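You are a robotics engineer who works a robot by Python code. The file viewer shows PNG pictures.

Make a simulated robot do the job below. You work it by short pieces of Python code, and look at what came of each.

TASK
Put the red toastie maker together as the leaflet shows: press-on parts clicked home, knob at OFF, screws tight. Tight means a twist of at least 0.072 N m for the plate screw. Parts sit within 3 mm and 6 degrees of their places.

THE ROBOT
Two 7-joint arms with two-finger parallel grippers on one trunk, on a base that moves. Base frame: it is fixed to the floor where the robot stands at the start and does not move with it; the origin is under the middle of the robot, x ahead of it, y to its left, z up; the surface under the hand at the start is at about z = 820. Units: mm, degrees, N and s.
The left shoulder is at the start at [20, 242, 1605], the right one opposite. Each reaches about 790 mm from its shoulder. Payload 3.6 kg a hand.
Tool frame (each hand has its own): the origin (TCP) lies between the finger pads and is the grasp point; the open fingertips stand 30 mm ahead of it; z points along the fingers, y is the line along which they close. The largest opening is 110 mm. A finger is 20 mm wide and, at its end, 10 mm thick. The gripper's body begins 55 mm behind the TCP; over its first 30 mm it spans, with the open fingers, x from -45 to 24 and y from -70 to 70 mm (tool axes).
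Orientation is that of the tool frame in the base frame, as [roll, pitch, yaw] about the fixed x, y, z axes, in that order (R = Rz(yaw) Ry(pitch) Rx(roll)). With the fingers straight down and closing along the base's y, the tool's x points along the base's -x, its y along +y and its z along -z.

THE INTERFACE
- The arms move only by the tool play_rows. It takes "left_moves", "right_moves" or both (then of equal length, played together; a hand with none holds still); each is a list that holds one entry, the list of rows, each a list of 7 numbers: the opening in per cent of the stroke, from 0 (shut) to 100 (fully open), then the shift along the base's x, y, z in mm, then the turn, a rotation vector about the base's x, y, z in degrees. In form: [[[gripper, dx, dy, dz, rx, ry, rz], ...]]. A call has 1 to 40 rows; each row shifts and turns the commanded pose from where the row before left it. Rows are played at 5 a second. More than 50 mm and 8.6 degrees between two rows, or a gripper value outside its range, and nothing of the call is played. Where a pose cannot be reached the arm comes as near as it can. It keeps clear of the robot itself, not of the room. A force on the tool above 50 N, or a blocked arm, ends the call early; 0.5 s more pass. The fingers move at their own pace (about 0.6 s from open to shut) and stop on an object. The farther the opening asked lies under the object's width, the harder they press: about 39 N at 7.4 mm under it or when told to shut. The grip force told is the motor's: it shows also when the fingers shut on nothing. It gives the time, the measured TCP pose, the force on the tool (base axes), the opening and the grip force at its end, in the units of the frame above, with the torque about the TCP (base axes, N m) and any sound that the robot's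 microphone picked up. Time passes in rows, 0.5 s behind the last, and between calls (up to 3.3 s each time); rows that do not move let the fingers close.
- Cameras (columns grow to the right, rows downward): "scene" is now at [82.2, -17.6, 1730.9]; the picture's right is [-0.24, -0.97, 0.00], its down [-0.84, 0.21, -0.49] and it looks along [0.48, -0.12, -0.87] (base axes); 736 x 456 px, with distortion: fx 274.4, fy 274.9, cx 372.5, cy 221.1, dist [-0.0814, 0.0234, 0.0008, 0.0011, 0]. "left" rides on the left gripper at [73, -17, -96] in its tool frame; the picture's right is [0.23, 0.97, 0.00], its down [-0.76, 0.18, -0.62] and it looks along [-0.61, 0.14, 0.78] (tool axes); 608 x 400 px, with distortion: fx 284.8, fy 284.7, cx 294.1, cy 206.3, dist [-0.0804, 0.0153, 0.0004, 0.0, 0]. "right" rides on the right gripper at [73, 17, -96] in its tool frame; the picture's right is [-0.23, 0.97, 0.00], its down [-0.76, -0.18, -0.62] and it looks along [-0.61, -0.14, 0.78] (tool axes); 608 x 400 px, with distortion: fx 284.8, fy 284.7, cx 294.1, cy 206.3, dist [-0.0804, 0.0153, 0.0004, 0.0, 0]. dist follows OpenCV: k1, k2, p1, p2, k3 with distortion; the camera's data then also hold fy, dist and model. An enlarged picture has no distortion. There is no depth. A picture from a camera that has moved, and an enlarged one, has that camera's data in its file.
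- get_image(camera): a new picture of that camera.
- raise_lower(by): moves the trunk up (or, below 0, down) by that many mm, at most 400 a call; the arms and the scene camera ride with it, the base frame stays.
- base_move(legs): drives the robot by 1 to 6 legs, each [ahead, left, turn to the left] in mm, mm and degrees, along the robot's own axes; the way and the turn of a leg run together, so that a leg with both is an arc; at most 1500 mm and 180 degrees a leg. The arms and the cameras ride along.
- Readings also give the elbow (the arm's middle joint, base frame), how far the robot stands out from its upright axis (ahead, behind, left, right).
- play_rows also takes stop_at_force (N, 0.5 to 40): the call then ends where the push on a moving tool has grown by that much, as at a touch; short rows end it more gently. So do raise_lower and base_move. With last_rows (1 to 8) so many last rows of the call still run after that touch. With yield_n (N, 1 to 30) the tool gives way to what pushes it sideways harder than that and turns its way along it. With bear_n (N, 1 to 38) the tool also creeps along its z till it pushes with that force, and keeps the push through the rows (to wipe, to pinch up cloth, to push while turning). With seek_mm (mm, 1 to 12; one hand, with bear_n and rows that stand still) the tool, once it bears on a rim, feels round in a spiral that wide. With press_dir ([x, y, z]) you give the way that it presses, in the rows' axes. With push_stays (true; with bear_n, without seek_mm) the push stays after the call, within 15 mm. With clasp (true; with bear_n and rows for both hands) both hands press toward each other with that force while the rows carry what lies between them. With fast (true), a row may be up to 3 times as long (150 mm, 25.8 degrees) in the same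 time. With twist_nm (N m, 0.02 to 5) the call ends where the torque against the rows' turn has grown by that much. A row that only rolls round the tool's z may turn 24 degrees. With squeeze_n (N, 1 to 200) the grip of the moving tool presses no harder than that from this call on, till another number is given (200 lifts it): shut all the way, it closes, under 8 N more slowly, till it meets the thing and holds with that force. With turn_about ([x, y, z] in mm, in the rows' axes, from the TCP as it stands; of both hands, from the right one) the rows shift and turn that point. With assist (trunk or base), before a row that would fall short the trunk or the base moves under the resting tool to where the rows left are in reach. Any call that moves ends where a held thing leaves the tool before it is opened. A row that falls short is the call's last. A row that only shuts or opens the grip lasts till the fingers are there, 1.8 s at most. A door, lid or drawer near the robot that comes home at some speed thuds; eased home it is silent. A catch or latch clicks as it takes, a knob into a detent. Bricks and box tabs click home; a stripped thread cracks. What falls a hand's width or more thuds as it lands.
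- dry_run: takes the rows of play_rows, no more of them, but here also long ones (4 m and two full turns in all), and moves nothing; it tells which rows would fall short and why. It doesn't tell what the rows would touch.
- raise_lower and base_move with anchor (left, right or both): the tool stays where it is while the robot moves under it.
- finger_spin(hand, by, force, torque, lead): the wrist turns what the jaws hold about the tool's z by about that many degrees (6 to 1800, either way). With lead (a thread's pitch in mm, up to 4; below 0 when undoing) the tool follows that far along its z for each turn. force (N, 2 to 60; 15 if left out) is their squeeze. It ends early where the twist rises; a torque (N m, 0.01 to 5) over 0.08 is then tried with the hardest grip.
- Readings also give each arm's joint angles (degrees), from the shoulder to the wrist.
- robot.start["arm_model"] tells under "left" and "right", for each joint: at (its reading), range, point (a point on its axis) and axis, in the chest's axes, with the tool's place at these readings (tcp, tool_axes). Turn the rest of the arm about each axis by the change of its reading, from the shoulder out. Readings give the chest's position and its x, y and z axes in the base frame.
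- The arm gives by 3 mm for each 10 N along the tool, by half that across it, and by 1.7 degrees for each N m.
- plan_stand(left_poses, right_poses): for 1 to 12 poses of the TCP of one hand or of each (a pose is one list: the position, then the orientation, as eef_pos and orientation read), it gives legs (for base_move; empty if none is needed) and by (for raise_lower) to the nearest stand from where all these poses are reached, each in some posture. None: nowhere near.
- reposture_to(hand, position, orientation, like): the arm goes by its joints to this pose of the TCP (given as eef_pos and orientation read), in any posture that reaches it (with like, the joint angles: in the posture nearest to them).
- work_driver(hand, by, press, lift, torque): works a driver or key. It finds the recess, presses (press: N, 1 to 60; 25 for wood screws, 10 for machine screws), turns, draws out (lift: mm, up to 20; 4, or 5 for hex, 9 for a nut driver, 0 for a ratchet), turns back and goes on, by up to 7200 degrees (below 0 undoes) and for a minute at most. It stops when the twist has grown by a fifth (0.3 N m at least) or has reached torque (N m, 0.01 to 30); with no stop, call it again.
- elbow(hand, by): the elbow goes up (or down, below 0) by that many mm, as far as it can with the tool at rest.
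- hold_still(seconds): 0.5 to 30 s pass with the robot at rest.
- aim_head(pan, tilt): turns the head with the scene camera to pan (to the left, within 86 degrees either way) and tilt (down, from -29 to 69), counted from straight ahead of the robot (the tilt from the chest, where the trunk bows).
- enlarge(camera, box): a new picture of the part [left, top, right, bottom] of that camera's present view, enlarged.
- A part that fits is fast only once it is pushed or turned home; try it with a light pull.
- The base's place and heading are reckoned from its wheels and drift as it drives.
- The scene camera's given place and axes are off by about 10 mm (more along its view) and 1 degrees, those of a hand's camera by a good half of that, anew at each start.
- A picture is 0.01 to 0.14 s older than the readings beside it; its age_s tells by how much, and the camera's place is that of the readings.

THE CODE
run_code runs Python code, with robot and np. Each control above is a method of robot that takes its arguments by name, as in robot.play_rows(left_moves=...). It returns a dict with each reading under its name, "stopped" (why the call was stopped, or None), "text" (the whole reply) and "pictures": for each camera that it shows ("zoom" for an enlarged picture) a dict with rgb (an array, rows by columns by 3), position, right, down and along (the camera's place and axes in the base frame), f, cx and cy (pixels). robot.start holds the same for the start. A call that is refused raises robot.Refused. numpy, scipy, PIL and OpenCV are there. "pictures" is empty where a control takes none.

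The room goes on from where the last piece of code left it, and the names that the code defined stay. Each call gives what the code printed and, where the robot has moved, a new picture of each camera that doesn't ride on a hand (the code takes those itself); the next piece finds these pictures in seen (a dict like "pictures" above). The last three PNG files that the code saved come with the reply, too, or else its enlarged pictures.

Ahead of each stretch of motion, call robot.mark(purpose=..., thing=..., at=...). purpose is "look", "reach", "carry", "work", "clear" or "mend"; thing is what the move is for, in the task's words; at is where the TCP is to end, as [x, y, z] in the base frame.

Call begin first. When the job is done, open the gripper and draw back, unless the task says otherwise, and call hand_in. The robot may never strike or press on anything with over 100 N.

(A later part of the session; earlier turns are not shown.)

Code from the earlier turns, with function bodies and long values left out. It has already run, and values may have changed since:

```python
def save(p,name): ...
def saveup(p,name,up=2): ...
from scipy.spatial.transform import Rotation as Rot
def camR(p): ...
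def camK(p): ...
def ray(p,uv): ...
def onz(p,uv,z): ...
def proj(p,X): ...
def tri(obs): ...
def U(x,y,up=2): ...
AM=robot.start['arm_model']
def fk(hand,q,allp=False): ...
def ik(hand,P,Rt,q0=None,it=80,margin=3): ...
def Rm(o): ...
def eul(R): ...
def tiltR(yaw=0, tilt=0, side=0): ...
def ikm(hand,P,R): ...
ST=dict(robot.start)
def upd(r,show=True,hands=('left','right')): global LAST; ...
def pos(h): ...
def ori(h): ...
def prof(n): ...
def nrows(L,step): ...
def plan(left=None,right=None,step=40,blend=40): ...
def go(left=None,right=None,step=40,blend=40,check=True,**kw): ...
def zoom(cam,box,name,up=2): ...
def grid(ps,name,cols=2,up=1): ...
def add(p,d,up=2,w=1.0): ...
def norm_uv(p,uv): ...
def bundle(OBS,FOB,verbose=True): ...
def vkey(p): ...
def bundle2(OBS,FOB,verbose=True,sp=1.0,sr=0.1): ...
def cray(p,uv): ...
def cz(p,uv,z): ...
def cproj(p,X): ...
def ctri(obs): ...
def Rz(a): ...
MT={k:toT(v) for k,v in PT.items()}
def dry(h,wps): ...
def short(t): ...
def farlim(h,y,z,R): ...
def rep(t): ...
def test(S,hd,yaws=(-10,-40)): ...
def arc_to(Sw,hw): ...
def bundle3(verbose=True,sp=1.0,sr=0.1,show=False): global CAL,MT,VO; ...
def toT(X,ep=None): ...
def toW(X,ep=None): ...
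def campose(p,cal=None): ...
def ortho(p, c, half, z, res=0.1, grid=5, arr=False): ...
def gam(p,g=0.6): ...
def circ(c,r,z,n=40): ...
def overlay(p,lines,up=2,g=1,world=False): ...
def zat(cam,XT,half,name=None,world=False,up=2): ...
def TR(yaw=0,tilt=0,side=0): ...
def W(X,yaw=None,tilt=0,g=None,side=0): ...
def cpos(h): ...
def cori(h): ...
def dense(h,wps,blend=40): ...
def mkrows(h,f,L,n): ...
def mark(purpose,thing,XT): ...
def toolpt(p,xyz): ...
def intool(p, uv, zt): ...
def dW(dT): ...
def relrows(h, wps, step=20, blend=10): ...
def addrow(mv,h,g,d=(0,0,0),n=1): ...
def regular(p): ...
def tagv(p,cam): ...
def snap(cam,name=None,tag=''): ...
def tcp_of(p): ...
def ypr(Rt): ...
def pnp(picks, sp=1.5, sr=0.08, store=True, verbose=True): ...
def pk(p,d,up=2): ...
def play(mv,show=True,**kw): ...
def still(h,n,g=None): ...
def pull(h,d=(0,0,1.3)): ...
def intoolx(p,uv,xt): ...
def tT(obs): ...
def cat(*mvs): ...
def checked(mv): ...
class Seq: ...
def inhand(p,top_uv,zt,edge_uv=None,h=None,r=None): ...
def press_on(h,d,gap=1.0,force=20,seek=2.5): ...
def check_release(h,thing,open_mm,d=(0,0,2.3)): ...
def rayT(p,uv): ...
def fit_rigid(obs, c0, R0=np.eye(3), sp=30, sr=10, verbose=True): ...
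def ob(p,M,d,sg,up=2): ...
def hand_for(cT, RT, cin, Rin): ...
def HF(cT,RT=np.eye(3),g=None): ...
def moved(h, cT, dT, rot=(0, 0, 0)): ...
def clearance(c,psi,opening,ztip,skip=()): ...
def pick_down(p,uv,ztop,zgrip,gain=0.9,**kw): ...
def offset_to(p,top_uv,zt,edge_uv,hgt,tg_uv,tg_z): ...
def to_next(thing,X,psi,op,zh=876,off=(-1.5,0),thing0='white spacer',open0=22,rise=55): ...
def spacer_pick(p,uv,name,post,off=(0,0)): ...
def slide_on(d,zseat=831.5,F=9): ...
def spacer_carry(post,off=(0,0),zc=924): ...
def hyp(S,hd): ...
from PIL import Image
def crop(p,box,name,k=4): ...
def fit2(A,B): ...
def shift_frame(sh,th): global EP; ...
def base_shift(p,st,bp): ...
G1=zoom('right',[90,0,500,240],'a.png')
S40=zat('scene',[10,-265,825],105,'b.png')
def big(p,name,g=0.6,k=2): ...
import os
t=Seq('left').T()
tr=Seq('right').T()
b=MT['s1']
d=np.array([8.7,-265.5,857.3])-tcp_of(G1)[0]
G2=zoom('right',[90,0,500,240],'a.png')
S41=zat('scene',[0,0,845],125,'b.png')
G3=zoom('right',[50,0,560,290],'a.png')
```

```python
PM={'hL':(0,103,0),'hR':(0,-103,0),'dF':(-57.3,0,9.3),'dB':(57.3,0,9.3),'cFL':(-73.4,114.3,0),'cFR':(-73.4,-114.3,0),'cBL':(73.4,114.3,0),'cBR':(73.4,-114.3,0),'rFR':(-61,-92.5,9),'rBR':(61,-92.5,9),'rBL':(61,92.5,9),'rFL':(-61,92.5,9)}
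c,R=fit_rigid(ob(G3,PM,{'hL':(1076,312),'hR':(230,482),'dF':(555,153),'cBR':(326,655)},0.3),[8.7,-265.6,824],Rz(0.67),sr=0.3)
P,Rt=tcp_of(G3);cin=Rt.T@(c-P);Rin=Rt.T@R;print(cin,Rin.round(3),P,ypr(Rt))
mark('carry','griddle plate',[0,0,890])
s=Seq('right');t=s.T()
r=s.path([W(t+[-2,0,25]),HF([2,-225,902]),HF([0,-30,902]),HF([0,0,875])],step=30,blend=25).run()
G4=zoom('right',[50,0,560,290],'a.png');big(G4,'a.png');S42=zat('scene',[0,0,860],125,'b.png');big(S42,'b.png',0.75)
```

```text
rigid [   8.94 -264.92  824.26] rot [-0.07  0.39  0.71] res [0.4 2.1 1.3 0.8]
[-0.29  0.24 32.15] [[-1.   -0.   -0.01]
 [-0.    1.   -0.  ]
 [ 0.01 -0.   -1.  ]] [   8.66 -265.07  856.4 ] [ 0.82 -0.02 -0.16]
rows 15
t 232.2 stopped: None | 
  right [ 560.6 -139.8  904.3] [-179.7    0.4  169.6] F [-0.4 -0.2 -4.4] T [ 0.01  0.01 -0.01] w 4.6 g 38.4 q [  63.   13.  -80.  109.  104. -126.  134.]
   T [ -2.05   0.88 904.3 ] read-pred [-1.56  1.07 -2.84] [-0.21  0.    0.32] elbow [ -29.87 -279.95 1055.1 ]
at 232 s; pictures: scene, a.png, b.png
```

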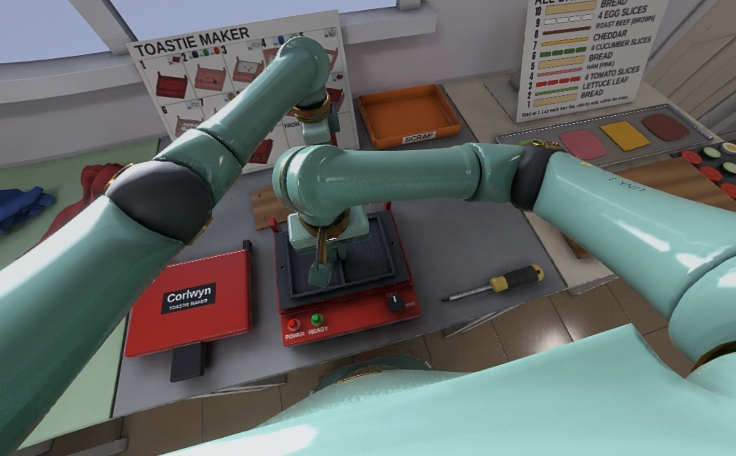

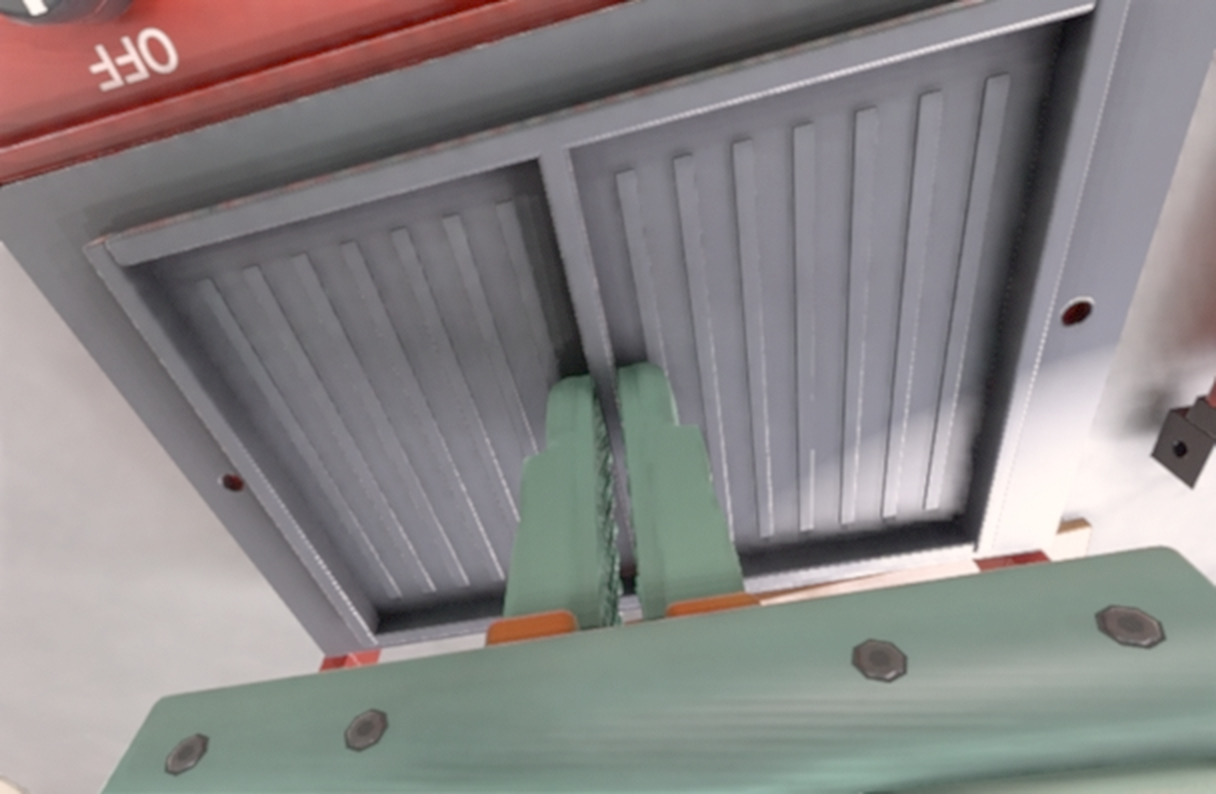

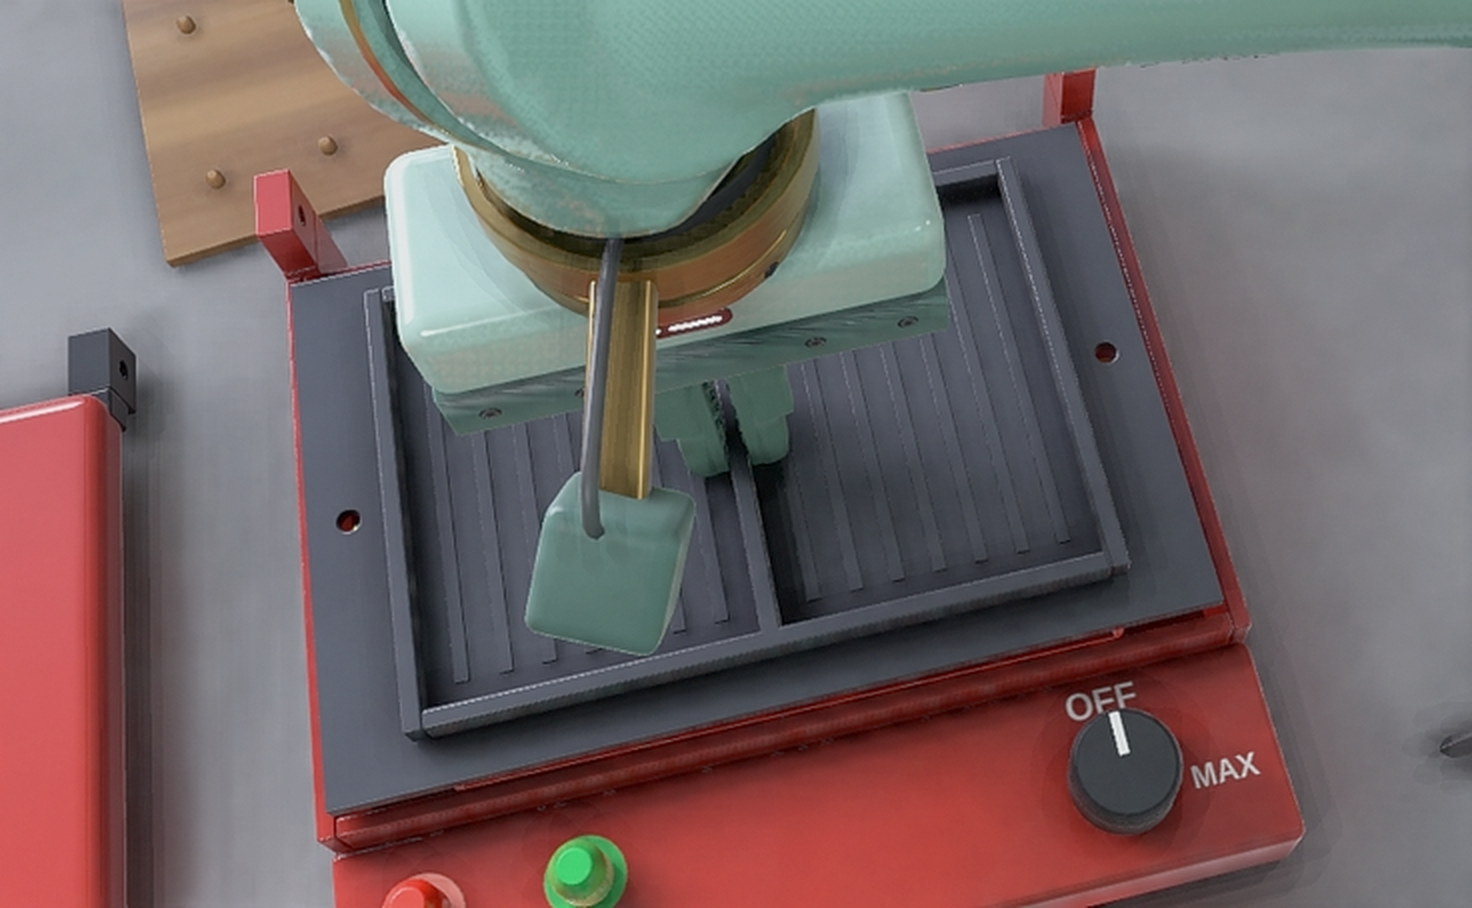

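```python
pnp(pk(S41,{'bossL':(358,519),'bossR':(1109,356),'postBL':(447,337),'postFL':(484,671),'postFR':(1052,542),'postBR':(970,228)}))
ref={'k':((1129,750),871,(1124,763)),'g':((565,857),868,(574,864)),'l1':((235,147),888,(255,177)),'l2':((272,142),888,(289,171)),'wFL':((303,829),864,(319,836)),'wFR':((1256,609),864,(1249,626)),'peg4':((195,149),829.5,(214,177)),'peg5':((311,115),829.8,(327,144))}
RF={k:toT(cz(S41,U(*v[0]),v[1])) for k,v in ref.items()};print({k:v.round(1) for k,v in RF.items()})
pnp([(S42,RF[k],U(*v[2])) for k,v in ref.items()])
c,R=fit_rigid(ob(S42,PM,{'hL':(348,521),'hR':(1106,352),'cFL':(327,811),'cFR':(1223,600),'cBR':(1075,124),'cBL':(291,287)},0.4),[0,0,872.5],np.eye(3),sp=3,sr=0.5)
print(toT(cpos('right')))
for z in(871.5,872.5,873.5): print([toT(cz(S42,U(*a),z)).round(1) for a in((348,521),(1106,352))])
```

```text
pnp [-0.    0.01 -0.04 -0.28 -0.45  0.3 ] res [-0.2 -0.2 -0.4  0.3  0.7  0.2 -1.3 -0.1  0.5 -0.5  0.6  0.2]
{'k': array([-108.2,  -78. ,  871. ]), 'g': array([-101.4,   57.7,  868. ]), 'l1': array([100.5, 119.6, 888. ]), 'l2': array([ 99.8, 109.6, 888. ]), 'wFL': array([-79.9, 118.8, 864. ]), 'wFR': array([ -80.3, -119.4,  864. ]), 'peg4': array([142.1, 149.7, 829.5]), 'peg5': array([146.1, 113.9, 829.8])}
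pnp [-0.02 -0.01 -0.01 -0.71 -0.57  0.69] res [-0.2 -0.2  0.3  2.  -1.1 -1.5  0.5 -0.6  0.2  2.4 -1.1 -0.4  0.5 -0.   0.5 -0.1]
rigid [ -1.34   0.97 872.27] rot [-0.17 -0.44  0.35] res [1.2 1.3 1.  1.4 0.6 0.4]
[ -0.49  -0.19 907.14]
[array([ -1.7, 104.6, 871.5]), array([   0.2, -102.6,  871.5])]
[array([ -2.1, 104.3, 872.5]), array([  -0.3, -102.4,  872.5])]
[array([ -2.6, 104.1, 873.5]), array([  -0.7, -102.3,  873.5])]
at 232 s; pictures: none, as the robot has not moved
```

```python
s=Seq('right')
r=s.path([moved('right',c,[0.8,-0.65,-3],(0,0,-0.4)),moved('right',c,[0.8,-0.65,-13.3],(0,0,-0.4))],step=4,blend=1).run(stop_at_force=5)
S43=zat('scene',[0,0,860],125,'b.png');big(S43,'b.png',0.75)
HL=zat('scene',[0,103,857],22,'a.png');HR=zat('scene',[0,-103,857],22,'c.png');big(HL,'a.png',0.7,1);big(HR,'c.png',0.7,1)
```

```text
rows 5
t 233.4 stopped: None | 
  right [ 561.1 -141.2  892.8] [-179.8    0.3  169.5] F [ 0.3  1.5 -4.6] T [-0.04  0.01 -0.1 ] w 4.6 g 38.7 q [  61.   14.  -80.  108.  101. -125.  132.]
   T [ -1.3  -0.4 892.8] read-pred [-1.6   0.45 -1.04] [-0.09  0.09  0.62] elbow [ -34.61 -284.42 1047.  ]
at 233 s; pictures: scene, b.png, a.png, c.png
```

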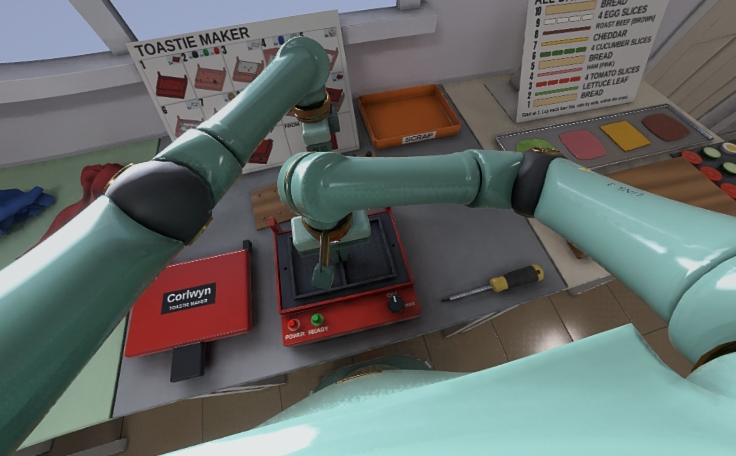

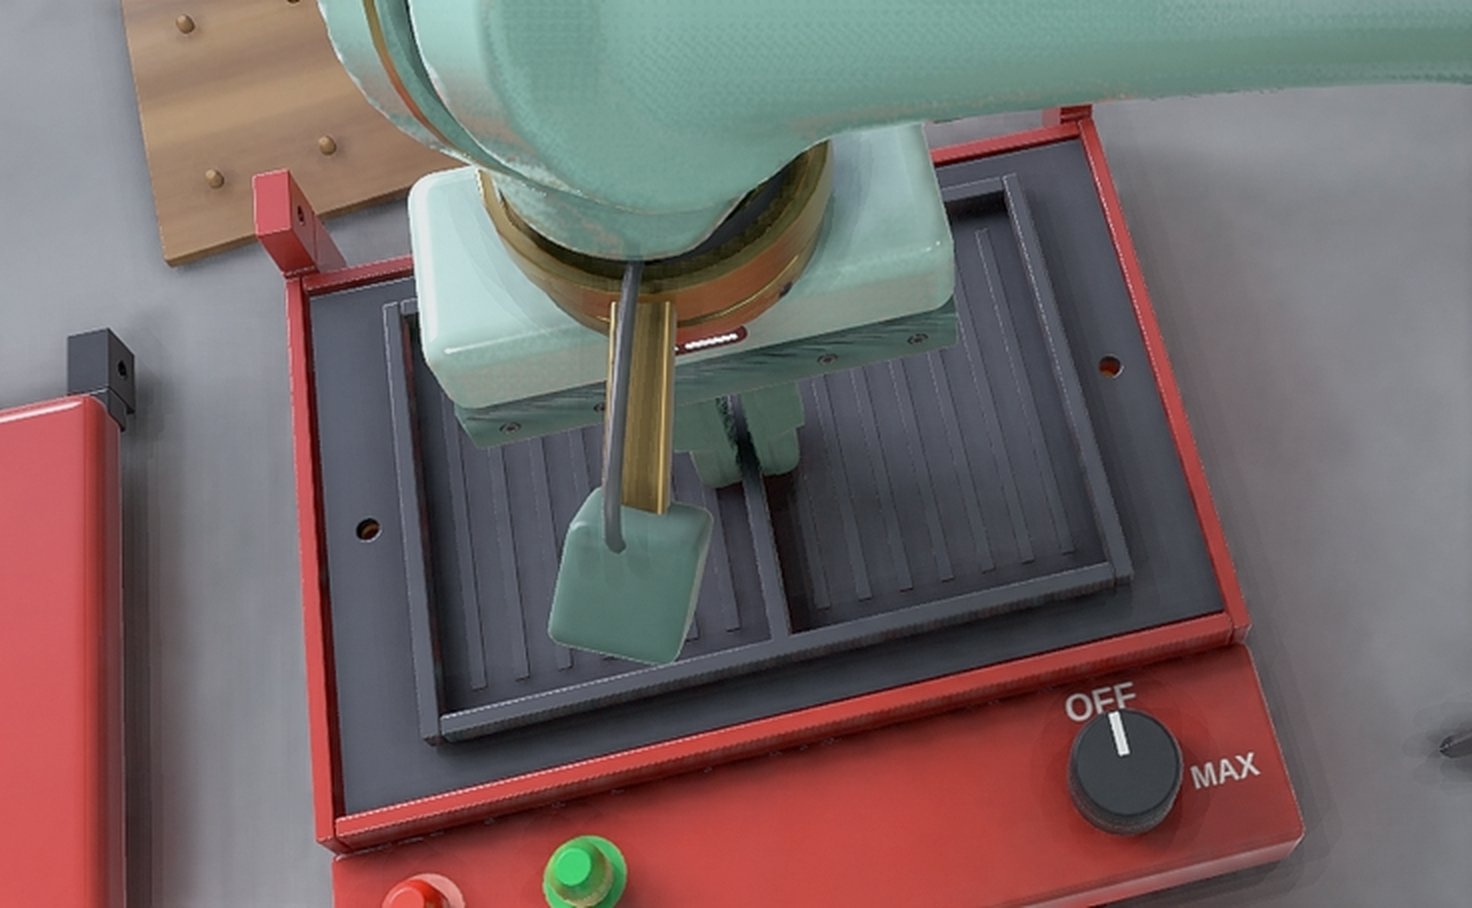

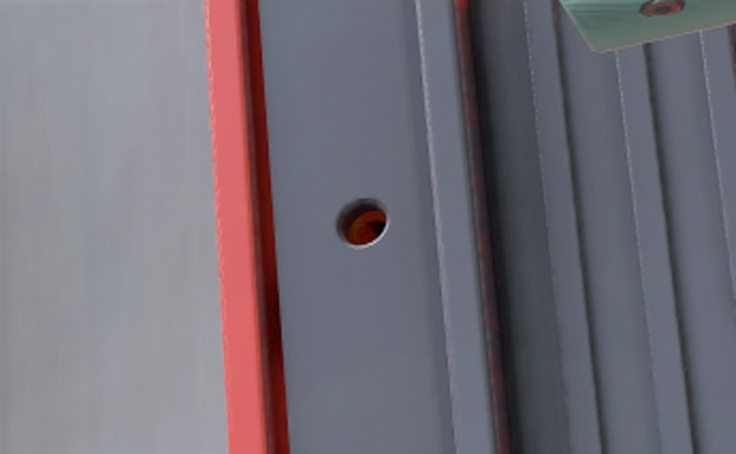

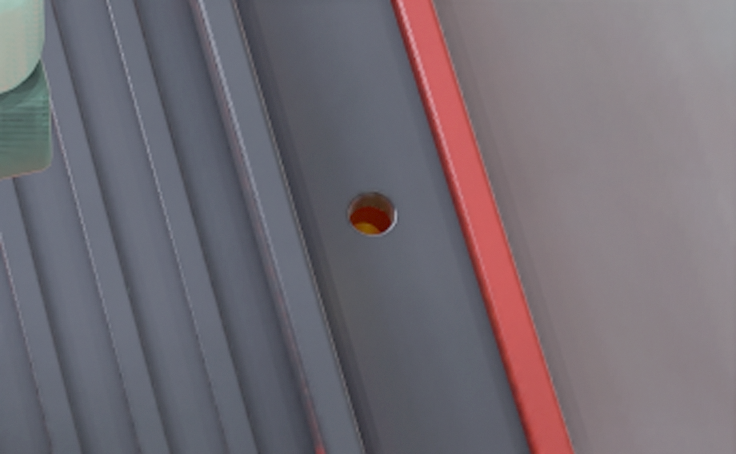

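```python
ref2={'k':(1124,763),'g':(574,864),'l1':(254,177),'l2':(288,171),'wFL':(318.5,836),'wFR':(1249,626),'peg4':(213.5,177),'peg5':(326.5,144)}
pnp([(S43,RF[k],U(*v)) for k,v in ref2.items()])
for z in(858.5,859.5,860.5): print([toT(cz(S43,U(*a),z)).round(1) for a in((368,530),(1109,366))],[toT(cz(p,a,z)).round(1) for p,a in((HL,(362,222.5)),(HR,(372,213.5)))])
print('boss hole seen',toT(cz(HL,(372,234),854)),toT(cz(HR,(367,243),854)))
G5=zoom('right',[50,0,560,290],'a.png');big(G5,'a.png')
I=overlay(HL,[circ([0,103],2.5,854),circ([0,103],2.75,857.5),circ([0,103],2.75,859.5)],up=1,g=0.6);I2=overlay(HR,[circ([0,-103],2.5,854),circ([0,-103],2.75,857.5),circ([0,-103],2.75,859.5)],up=1,g=0.6)
Image.fromarray(np.hstack([I['rgb'][160:290,300:430],I2['rgb'][160:290,300:430]])).resize((1560,780),Image.LANCZOS).save('b.png')
```

```text
pnp [-0.02 -0.01 -0.02 -0.84 -0.68  0.72] res [-0.2 -0.1  0.2  2.2 -0.8 -1.6  0.8 -0.7  0.3  2.7 -1.1 -0.4  0.3 -0.1  0.4 -0.1]
[array([  0.1, 102.8, 858.5]), array([   1.4, -104.6,  858.5])] [array([ -0.1, 102.8, 858.5]), array([   1. , -105. ,  858.5])]
[array([ -0.3, 102.6, 859.5]), array([   1. , -104.5,  859.5])] [array([ -0.5, 102.5, 859.5]), array([   0.6, -104.8,  859.5])]
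[array([ -0.7, 102.3, 860.5]), array([   0.6, -104.3,  860.5])] [array([ -0.9, 102.3, 860.5]), array([   0.1, -104.7,  860.5])]
boss hole seen [ -0.01 102.76 854.  ] [  -1.14 -104.03  854.  ]
at 233 s; pictures: a.png, b.png
```

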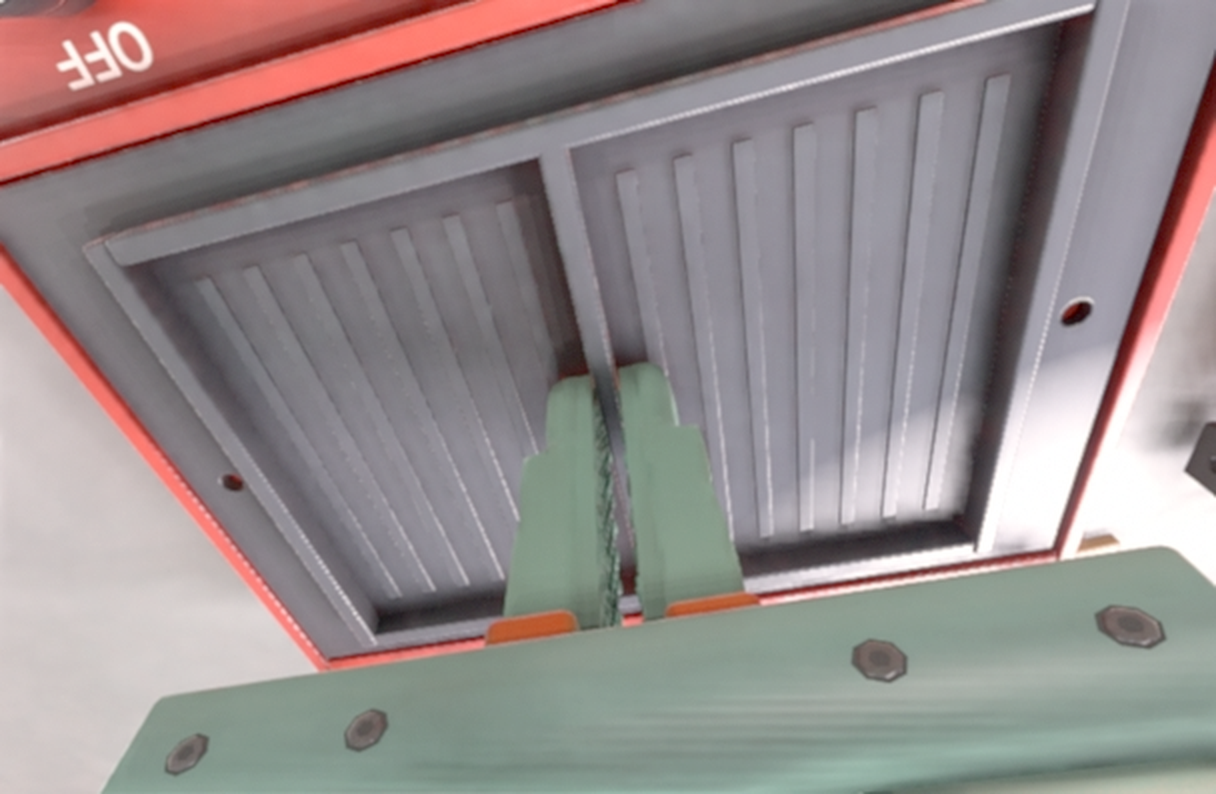

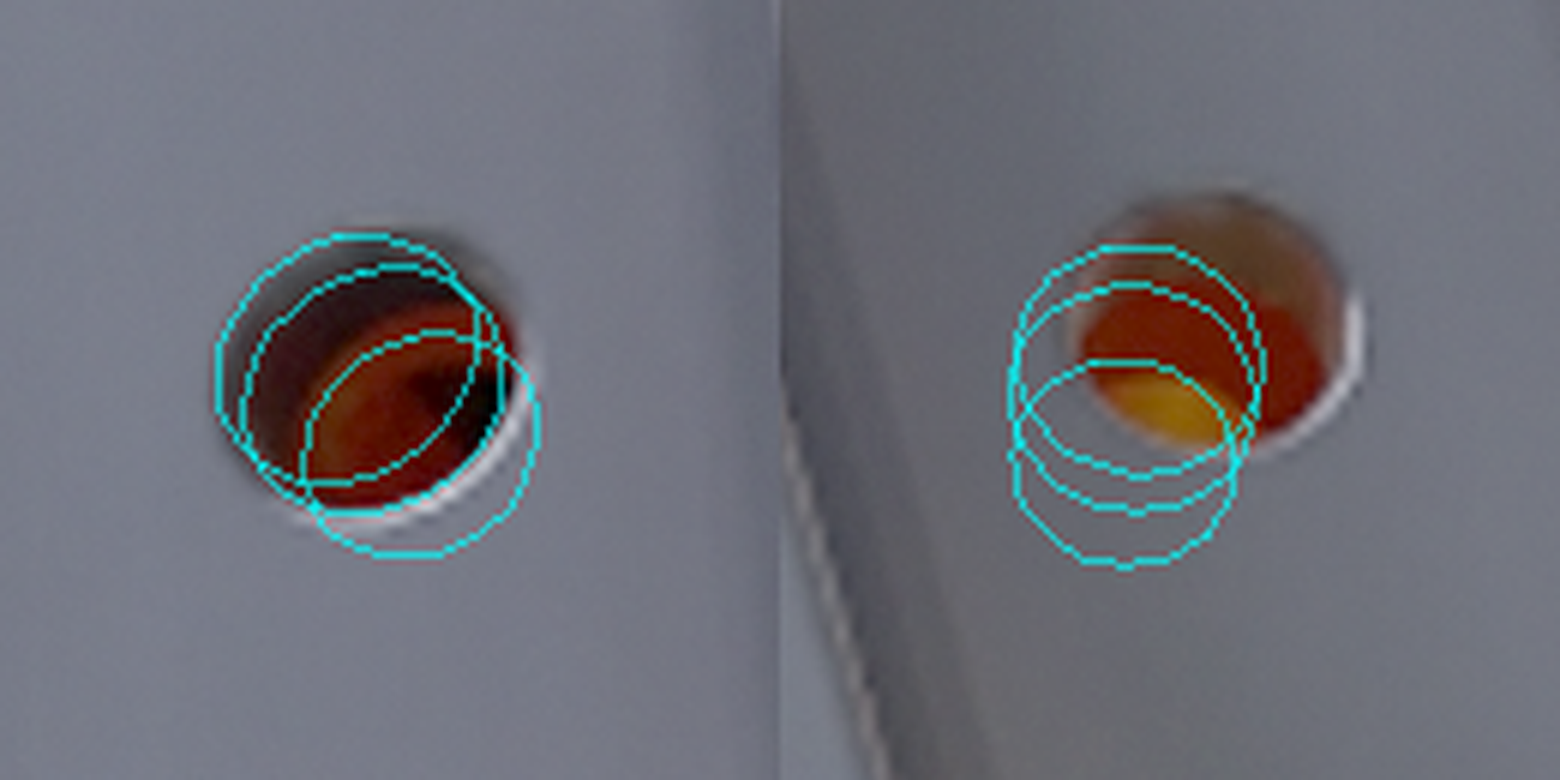

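```python
s=Seq('right');c=np.array([0,-0.9,859.5])
r=s.path([moved('right',c,[-0.1,0.8,-0.5],(0,0,-0.3)),moved('right',c,[-0.1,0.8,-4.2],(0,0,-0.3))],step=1.5,blend=0.3).run(stop_at_force=8)
def holes(name='b.png',z=857.5):
    global HL,HR,SS
    SS=zat('scene',[0,0,860],125,'a.png');big(SS,'a.png',0.75)
    HL=zat('scene',[0,103,857],22,'x.png');HR=zat('scene',[0,-103,857],22,'x.png');os.remove('x.png')
    Image.fromarray(np.hstack([gam(HL,0.6)['rgb'][160:290,300:430],gam(HR,0.6)['rgb'][160:290,300:430]])).resize((1560,780),Image.LANCZOS).save(name)
holes()
```

```text
rows 5
t 235.2 stopped: stopped in row 5 (right hand): the force on the tool changed by as much as was asked; the commanded pose now lies on the row's line, as far along as the tool got | 
  right [ 562.2 -141.7  890.9] [-179.8    0.3  168.9] F [-0.4 -0.6 -4. ] T [0.1  0.03 0.05] w 4.6 g 39.1 q [  61.   14.  -80.  108.  101. -125.  132.]
   T [ -0.12  -0.68 890.9 ] read-pred [-0.32 -0.64  1.26] [-0.09  0.09  0.32] elbow [ -34.48 -285.11 1045.6 ]
at 235 s; pictures: scene, a.png, b.png
```

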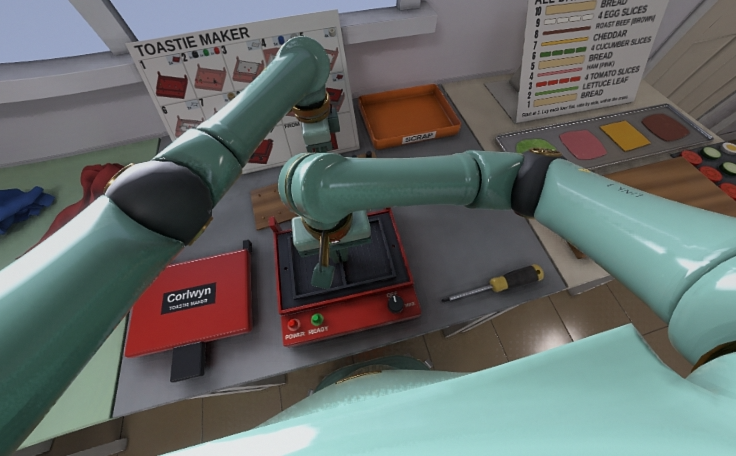

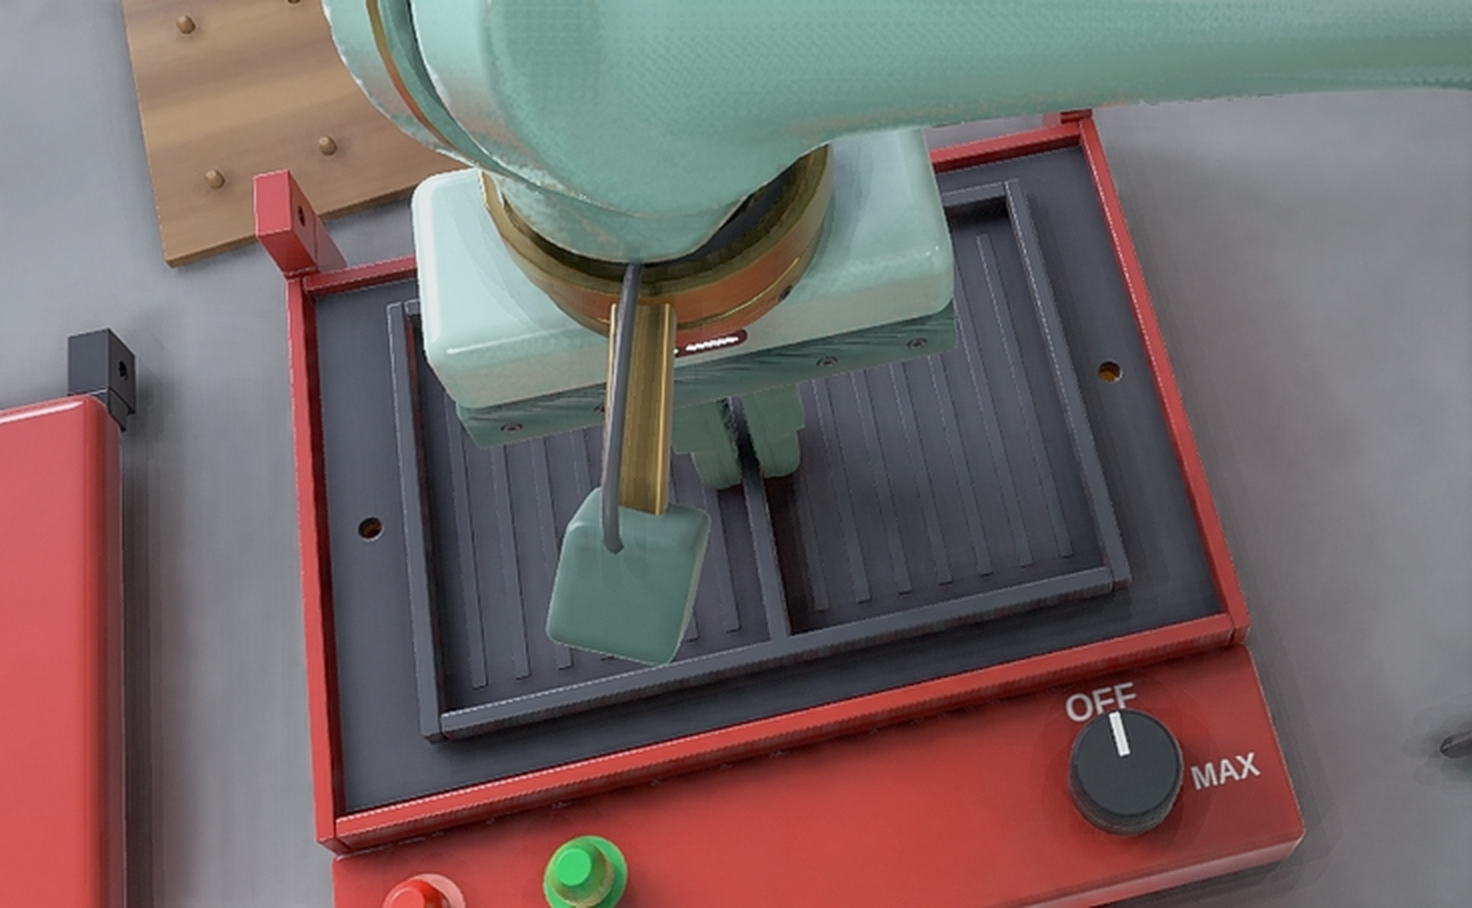

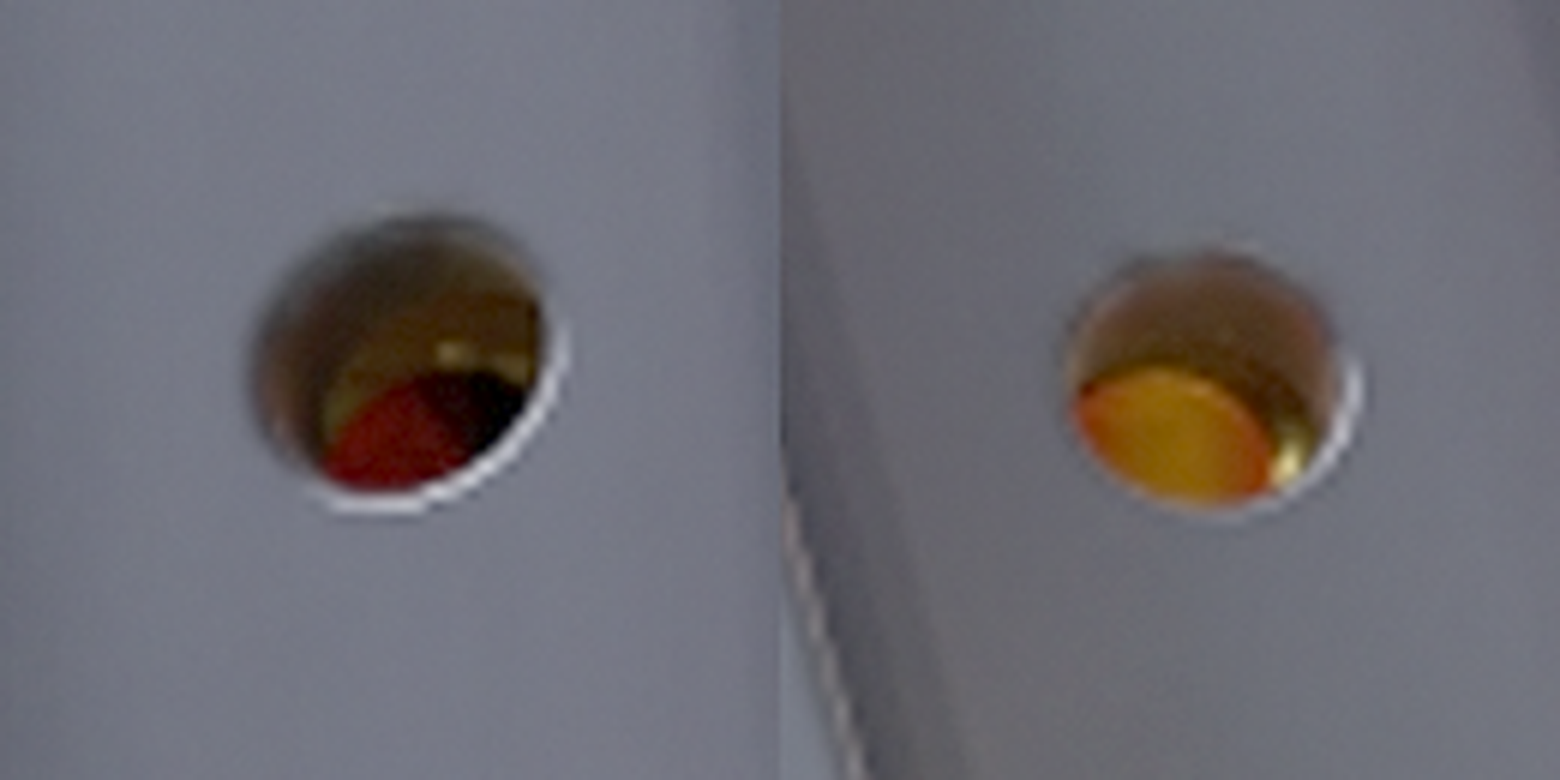

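```python
pnp([(SS,RF[k],U(*v)) for k,v in ref2.items()],verbose=False)
print([toT(cz(p,a,858)).round(2) for p,a in((HL,(367,219.5)),(HR,(371.7,222.5)))])
s=Seq('right');c=np.array([0,-0.9,858])
r=s.path([moved('right',c,[-0.45,1.0,0],(0,0,0.2))],step=1.5,blend=0).run()
holes()
```

```text
[array([  0.4 , 102.18, 858.  ]), array([  -0.25, -104.72,  858.  ])]
rows 1
t 235.5 stopped: None | 
  right [ 562.5 -140.7  890.7] [-179.8    0.3  168.9] F [ 0.2 -0.7 -4.5] T [0.07 0.01 0.05] w 4.6 g 39.0 q [  61.   14.  -80.  107.  101. -125.  132.]
   T [ -0.02   0.35 890.7 ] read-pred [ 0.56  0.04 -0.2 ] [ 0.  -0.  -0.2] elbow [ -33.63 -286.37 1045.5 ]
at 236 s; pictures: scene, a.png, b.png
```

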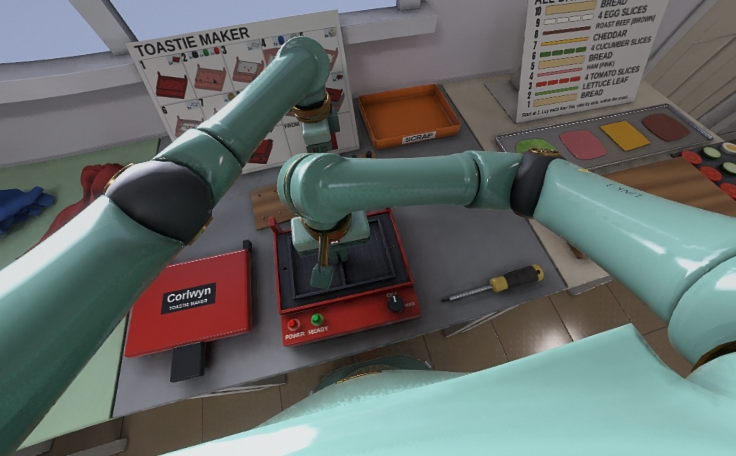

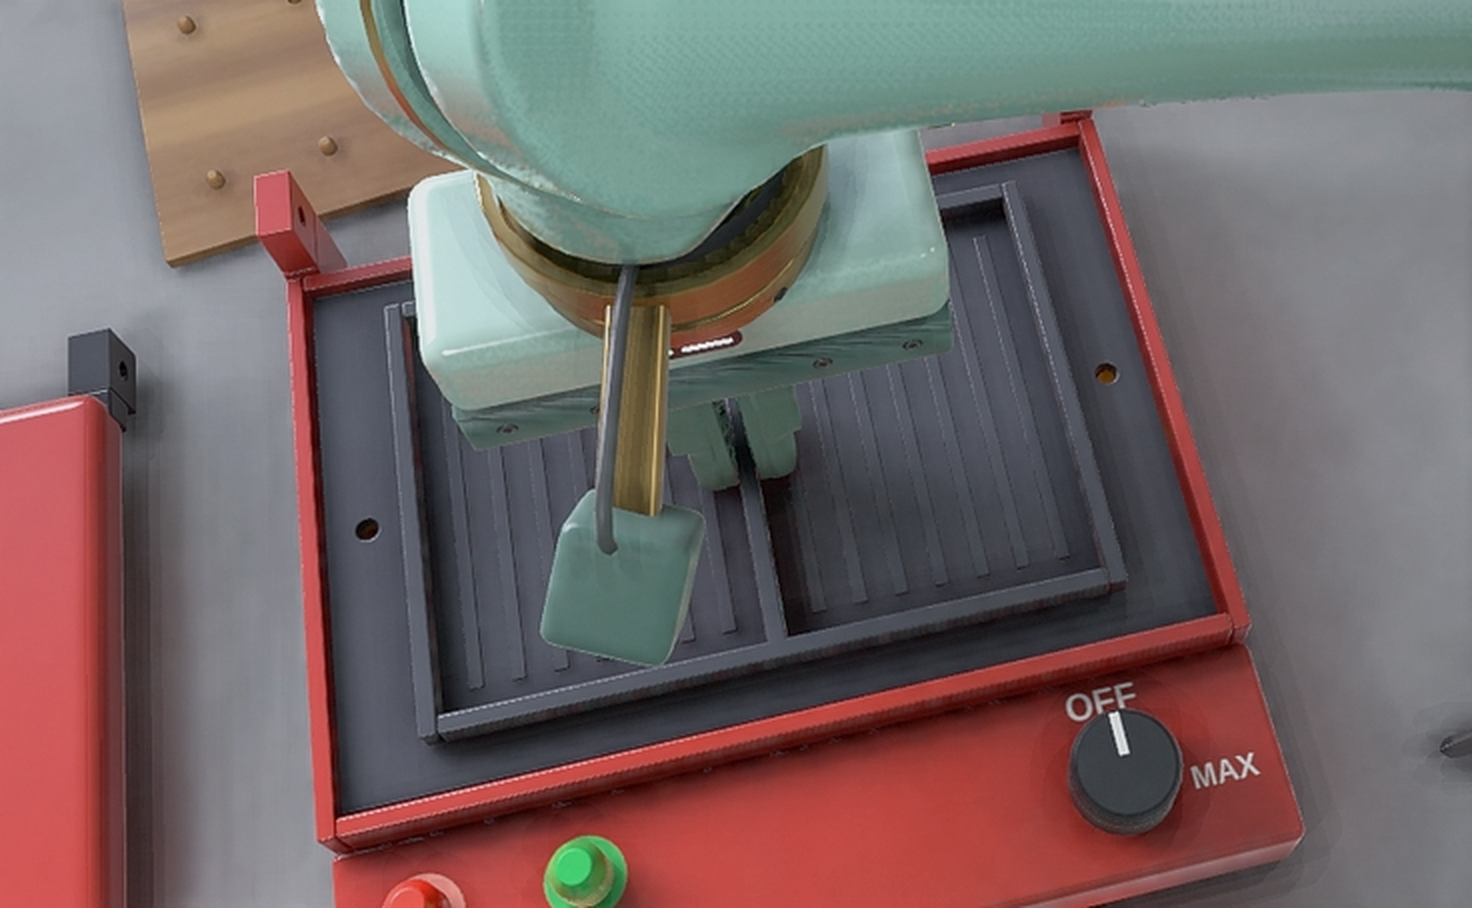

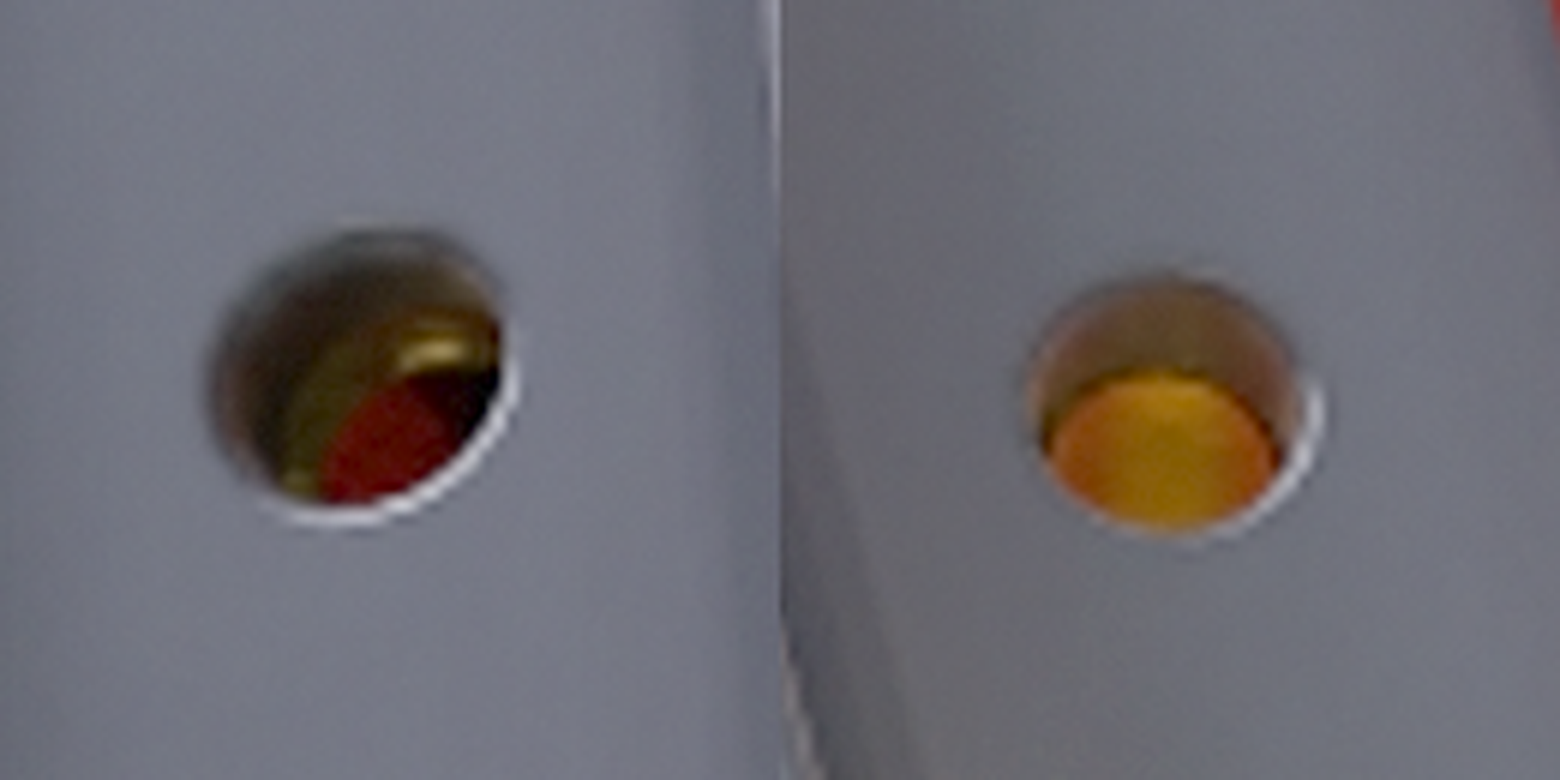

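```python
SD0=zat('scene',[-110,-272,835],75,'a.png')
print(ST['chest position'],ST['chest axes'],ST.get('robot x, y, heading'))
```

```text
[255.4, -81.4, 1225.2] [[0.9766, -0.1807, -0.1167], [0.182, 0.9833, 0.0001], [0.1147, -0.0214, 0.9932]] [214.7, -73.8, -10.3]
at 236 s; pictures: a.png
```

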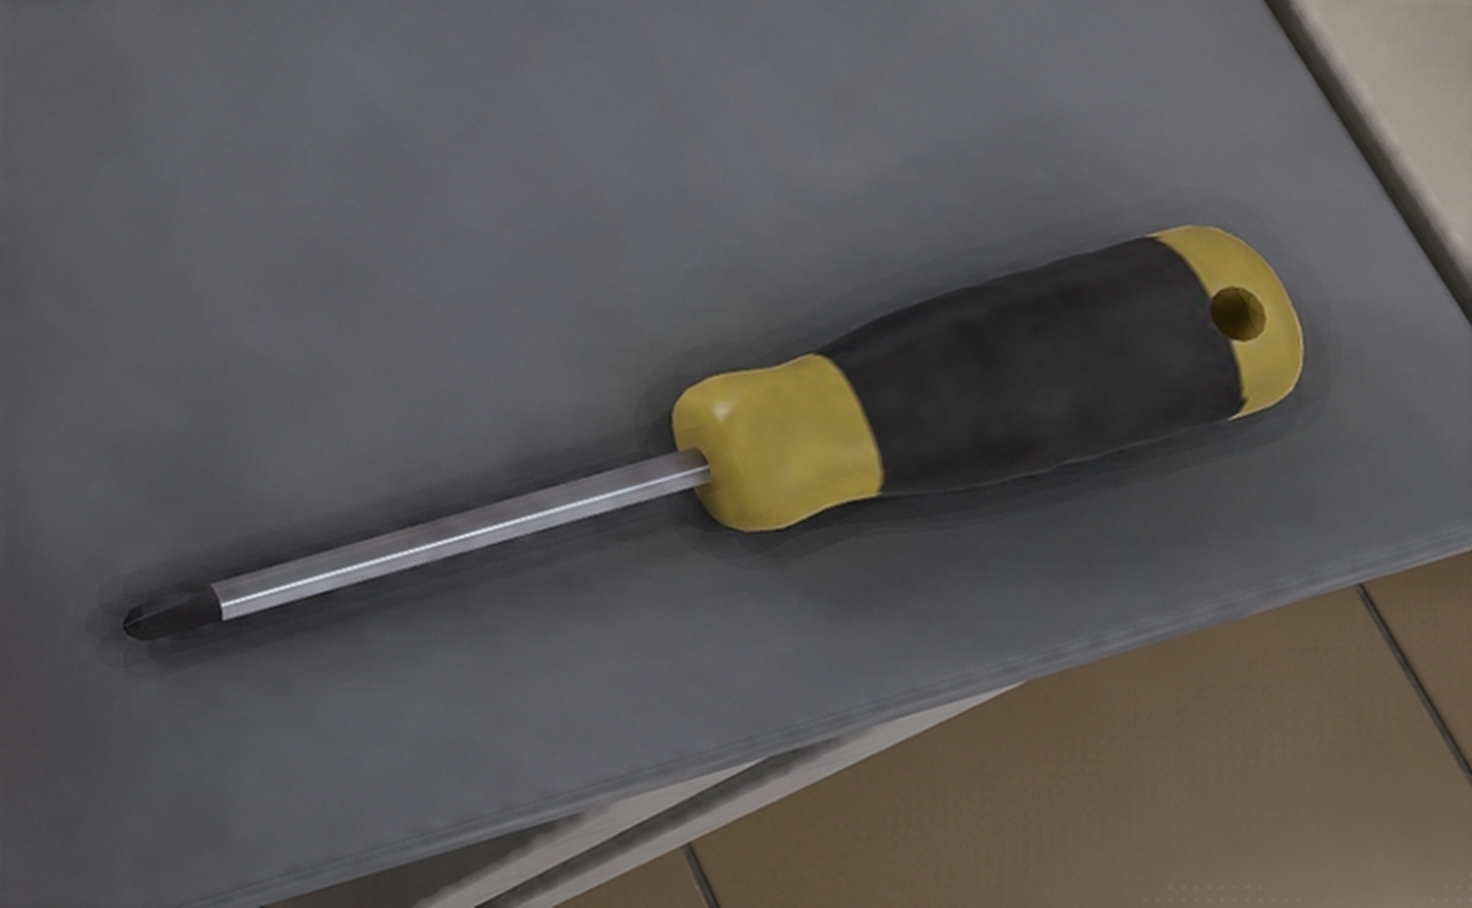

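```python
for z in(835,837): print([toT(cz(SD0,U(*a),z)).round(1) for a in((124,624),(703,466),(1297,318))])
def P6(w): 
    return [float(v) for v in np.r_[w[0],Rot.from_matrix(w[1]).as_euler('xyz',degrees=True)]]
def ps(l=None,r=None):
    kw={}
    if l: kw['left_poses']=[P6(w) for w in l]
    if r: kw['right_poses']=[P6(w) for w in r]
    try: x=robot.plan_stand(**kw);return x.get('legs'),x.get('by')
    except Exception as e: return str(e)
G=[-112,-283,853]
for tilt in(0,20,35): print('left pick tilt',tilt,ps(l=[W(G,-90,tilt)]), ps(l=[W(G,90,-tilt)]))
print('right pick',ps(r=[W(G,90,0)]),ps(r=[W(G,-90,0)]))
print('right drive',ps(r=[W([0,v,1040],y) for v in(103,-103) for y in(0,45,90)]))
print('left drive',ps(l=[W([0,v,1040],y) for v in(103,-103) for y in(0,-45,-90)]))
print('right low side',ps(r=[W([-108,-340,860],90,76)]))
print(AM['left']['range'],AM['right']['range'])
```

```text
[array([-115.8, -164.5,  835. ]), array([-113., -268.,  835.]), array([-112.3, -378.3,  835. ])]
[array([-116.2, -163.9,  837. ]), array([-113.4, -267. ,  837. ]), array([-112.6, -376.8,  837. ])]
left pick tilt 0 ([[-75.0, -150.0, 0.0]], -200.0) ([[-75.0, -150.0, 0.0]], -200.0)
left pick tilt 20 ([[0.0, -150.0, 0.0]], 100.0) ([[0.0, -150.0, 0.0]], 100.0)
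left pick tilt 35 ([[75.0, 0.0, 0.0], [0.0, 0.0, -15.0]], 0.0) ([[0.0, -150.0, 0.0]], 100.0)
right pick ([], 0.0) ([], 0.0)
right drive ([[0.0, 75.0, 0.0]], 0.0)
left drive ([], -100.0)
right low side ([], 0.0)
[[-66.0, 170.0], [-23.0, 147.0], [-147.0, 147.0], [2.0, 144.0], [-164.0, 164.0], [-164.0, 164.0], [-172.0, 172.0]] [[-66.0, 170.0], [-23.0, 147.0], [-147.0, 147.0], [2.0, 144.0], [-164.0, 164.0], [-164.0, 164.0], [-172.0, 172.0]]
at 236 s; pictures: scene
```

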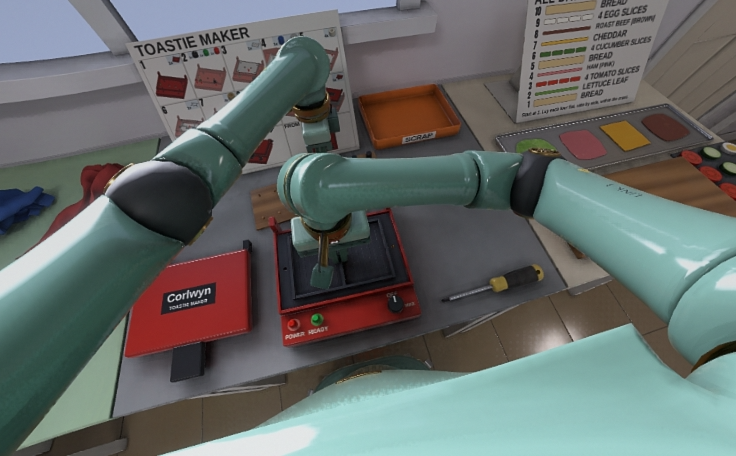

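```python
mark('clear','griddle plate',[90,-190,945])
Seq('right').grip(14).run(check=False)
s=Seq('right');t=s.T()
r=s.path([W(t+[0,0,30],0,0,14),W([30,-50,945],15,0,17),W([120,-200,945],60,0,20)],step=36,blend=25).run()
holes('b.png')
SC1=zoom('left',[190,50,410,230],'c.png')
```

```text
rows 1
t 236.2 stopped: None | 
  right [ 561.5 -140.5  890.8] [-179.7    0.4  169. ] F [-0.7 -0.4 -1.3] T [-0.04  0.03 -0.01] w 13.7 g 0.0 q [  61.   13.  -80.  107.  100. -125.  132.]
   T [ -1.04   0.36 890.8 ] read-pred [-0.46  0.05 -0.1 ] [-0.12 -0.08 -0.1 ] elbow [ -33.63 -286.37 1045.5 ]
rows 14
t 239.6 stopped: None | 
  right [ 641.2 -359.8  944.7] [ 179.6    0.  -130.6] F [1.3 0.  0.1] T [-0.02  0.05  0.05] w 19.7 g 0.1 q [  57.   36.  -52.  103.  112. -136.   43.]
   T [ 118.46 -200.05  944.7 ] read-pred [-1.54 -0.05 -0.3 ] [0.26 0.3  0.23] elbow [ -73.33 -406.16 1064.1 ]
at 240 s; pictures: scene, a.png, b.png, c.png
```

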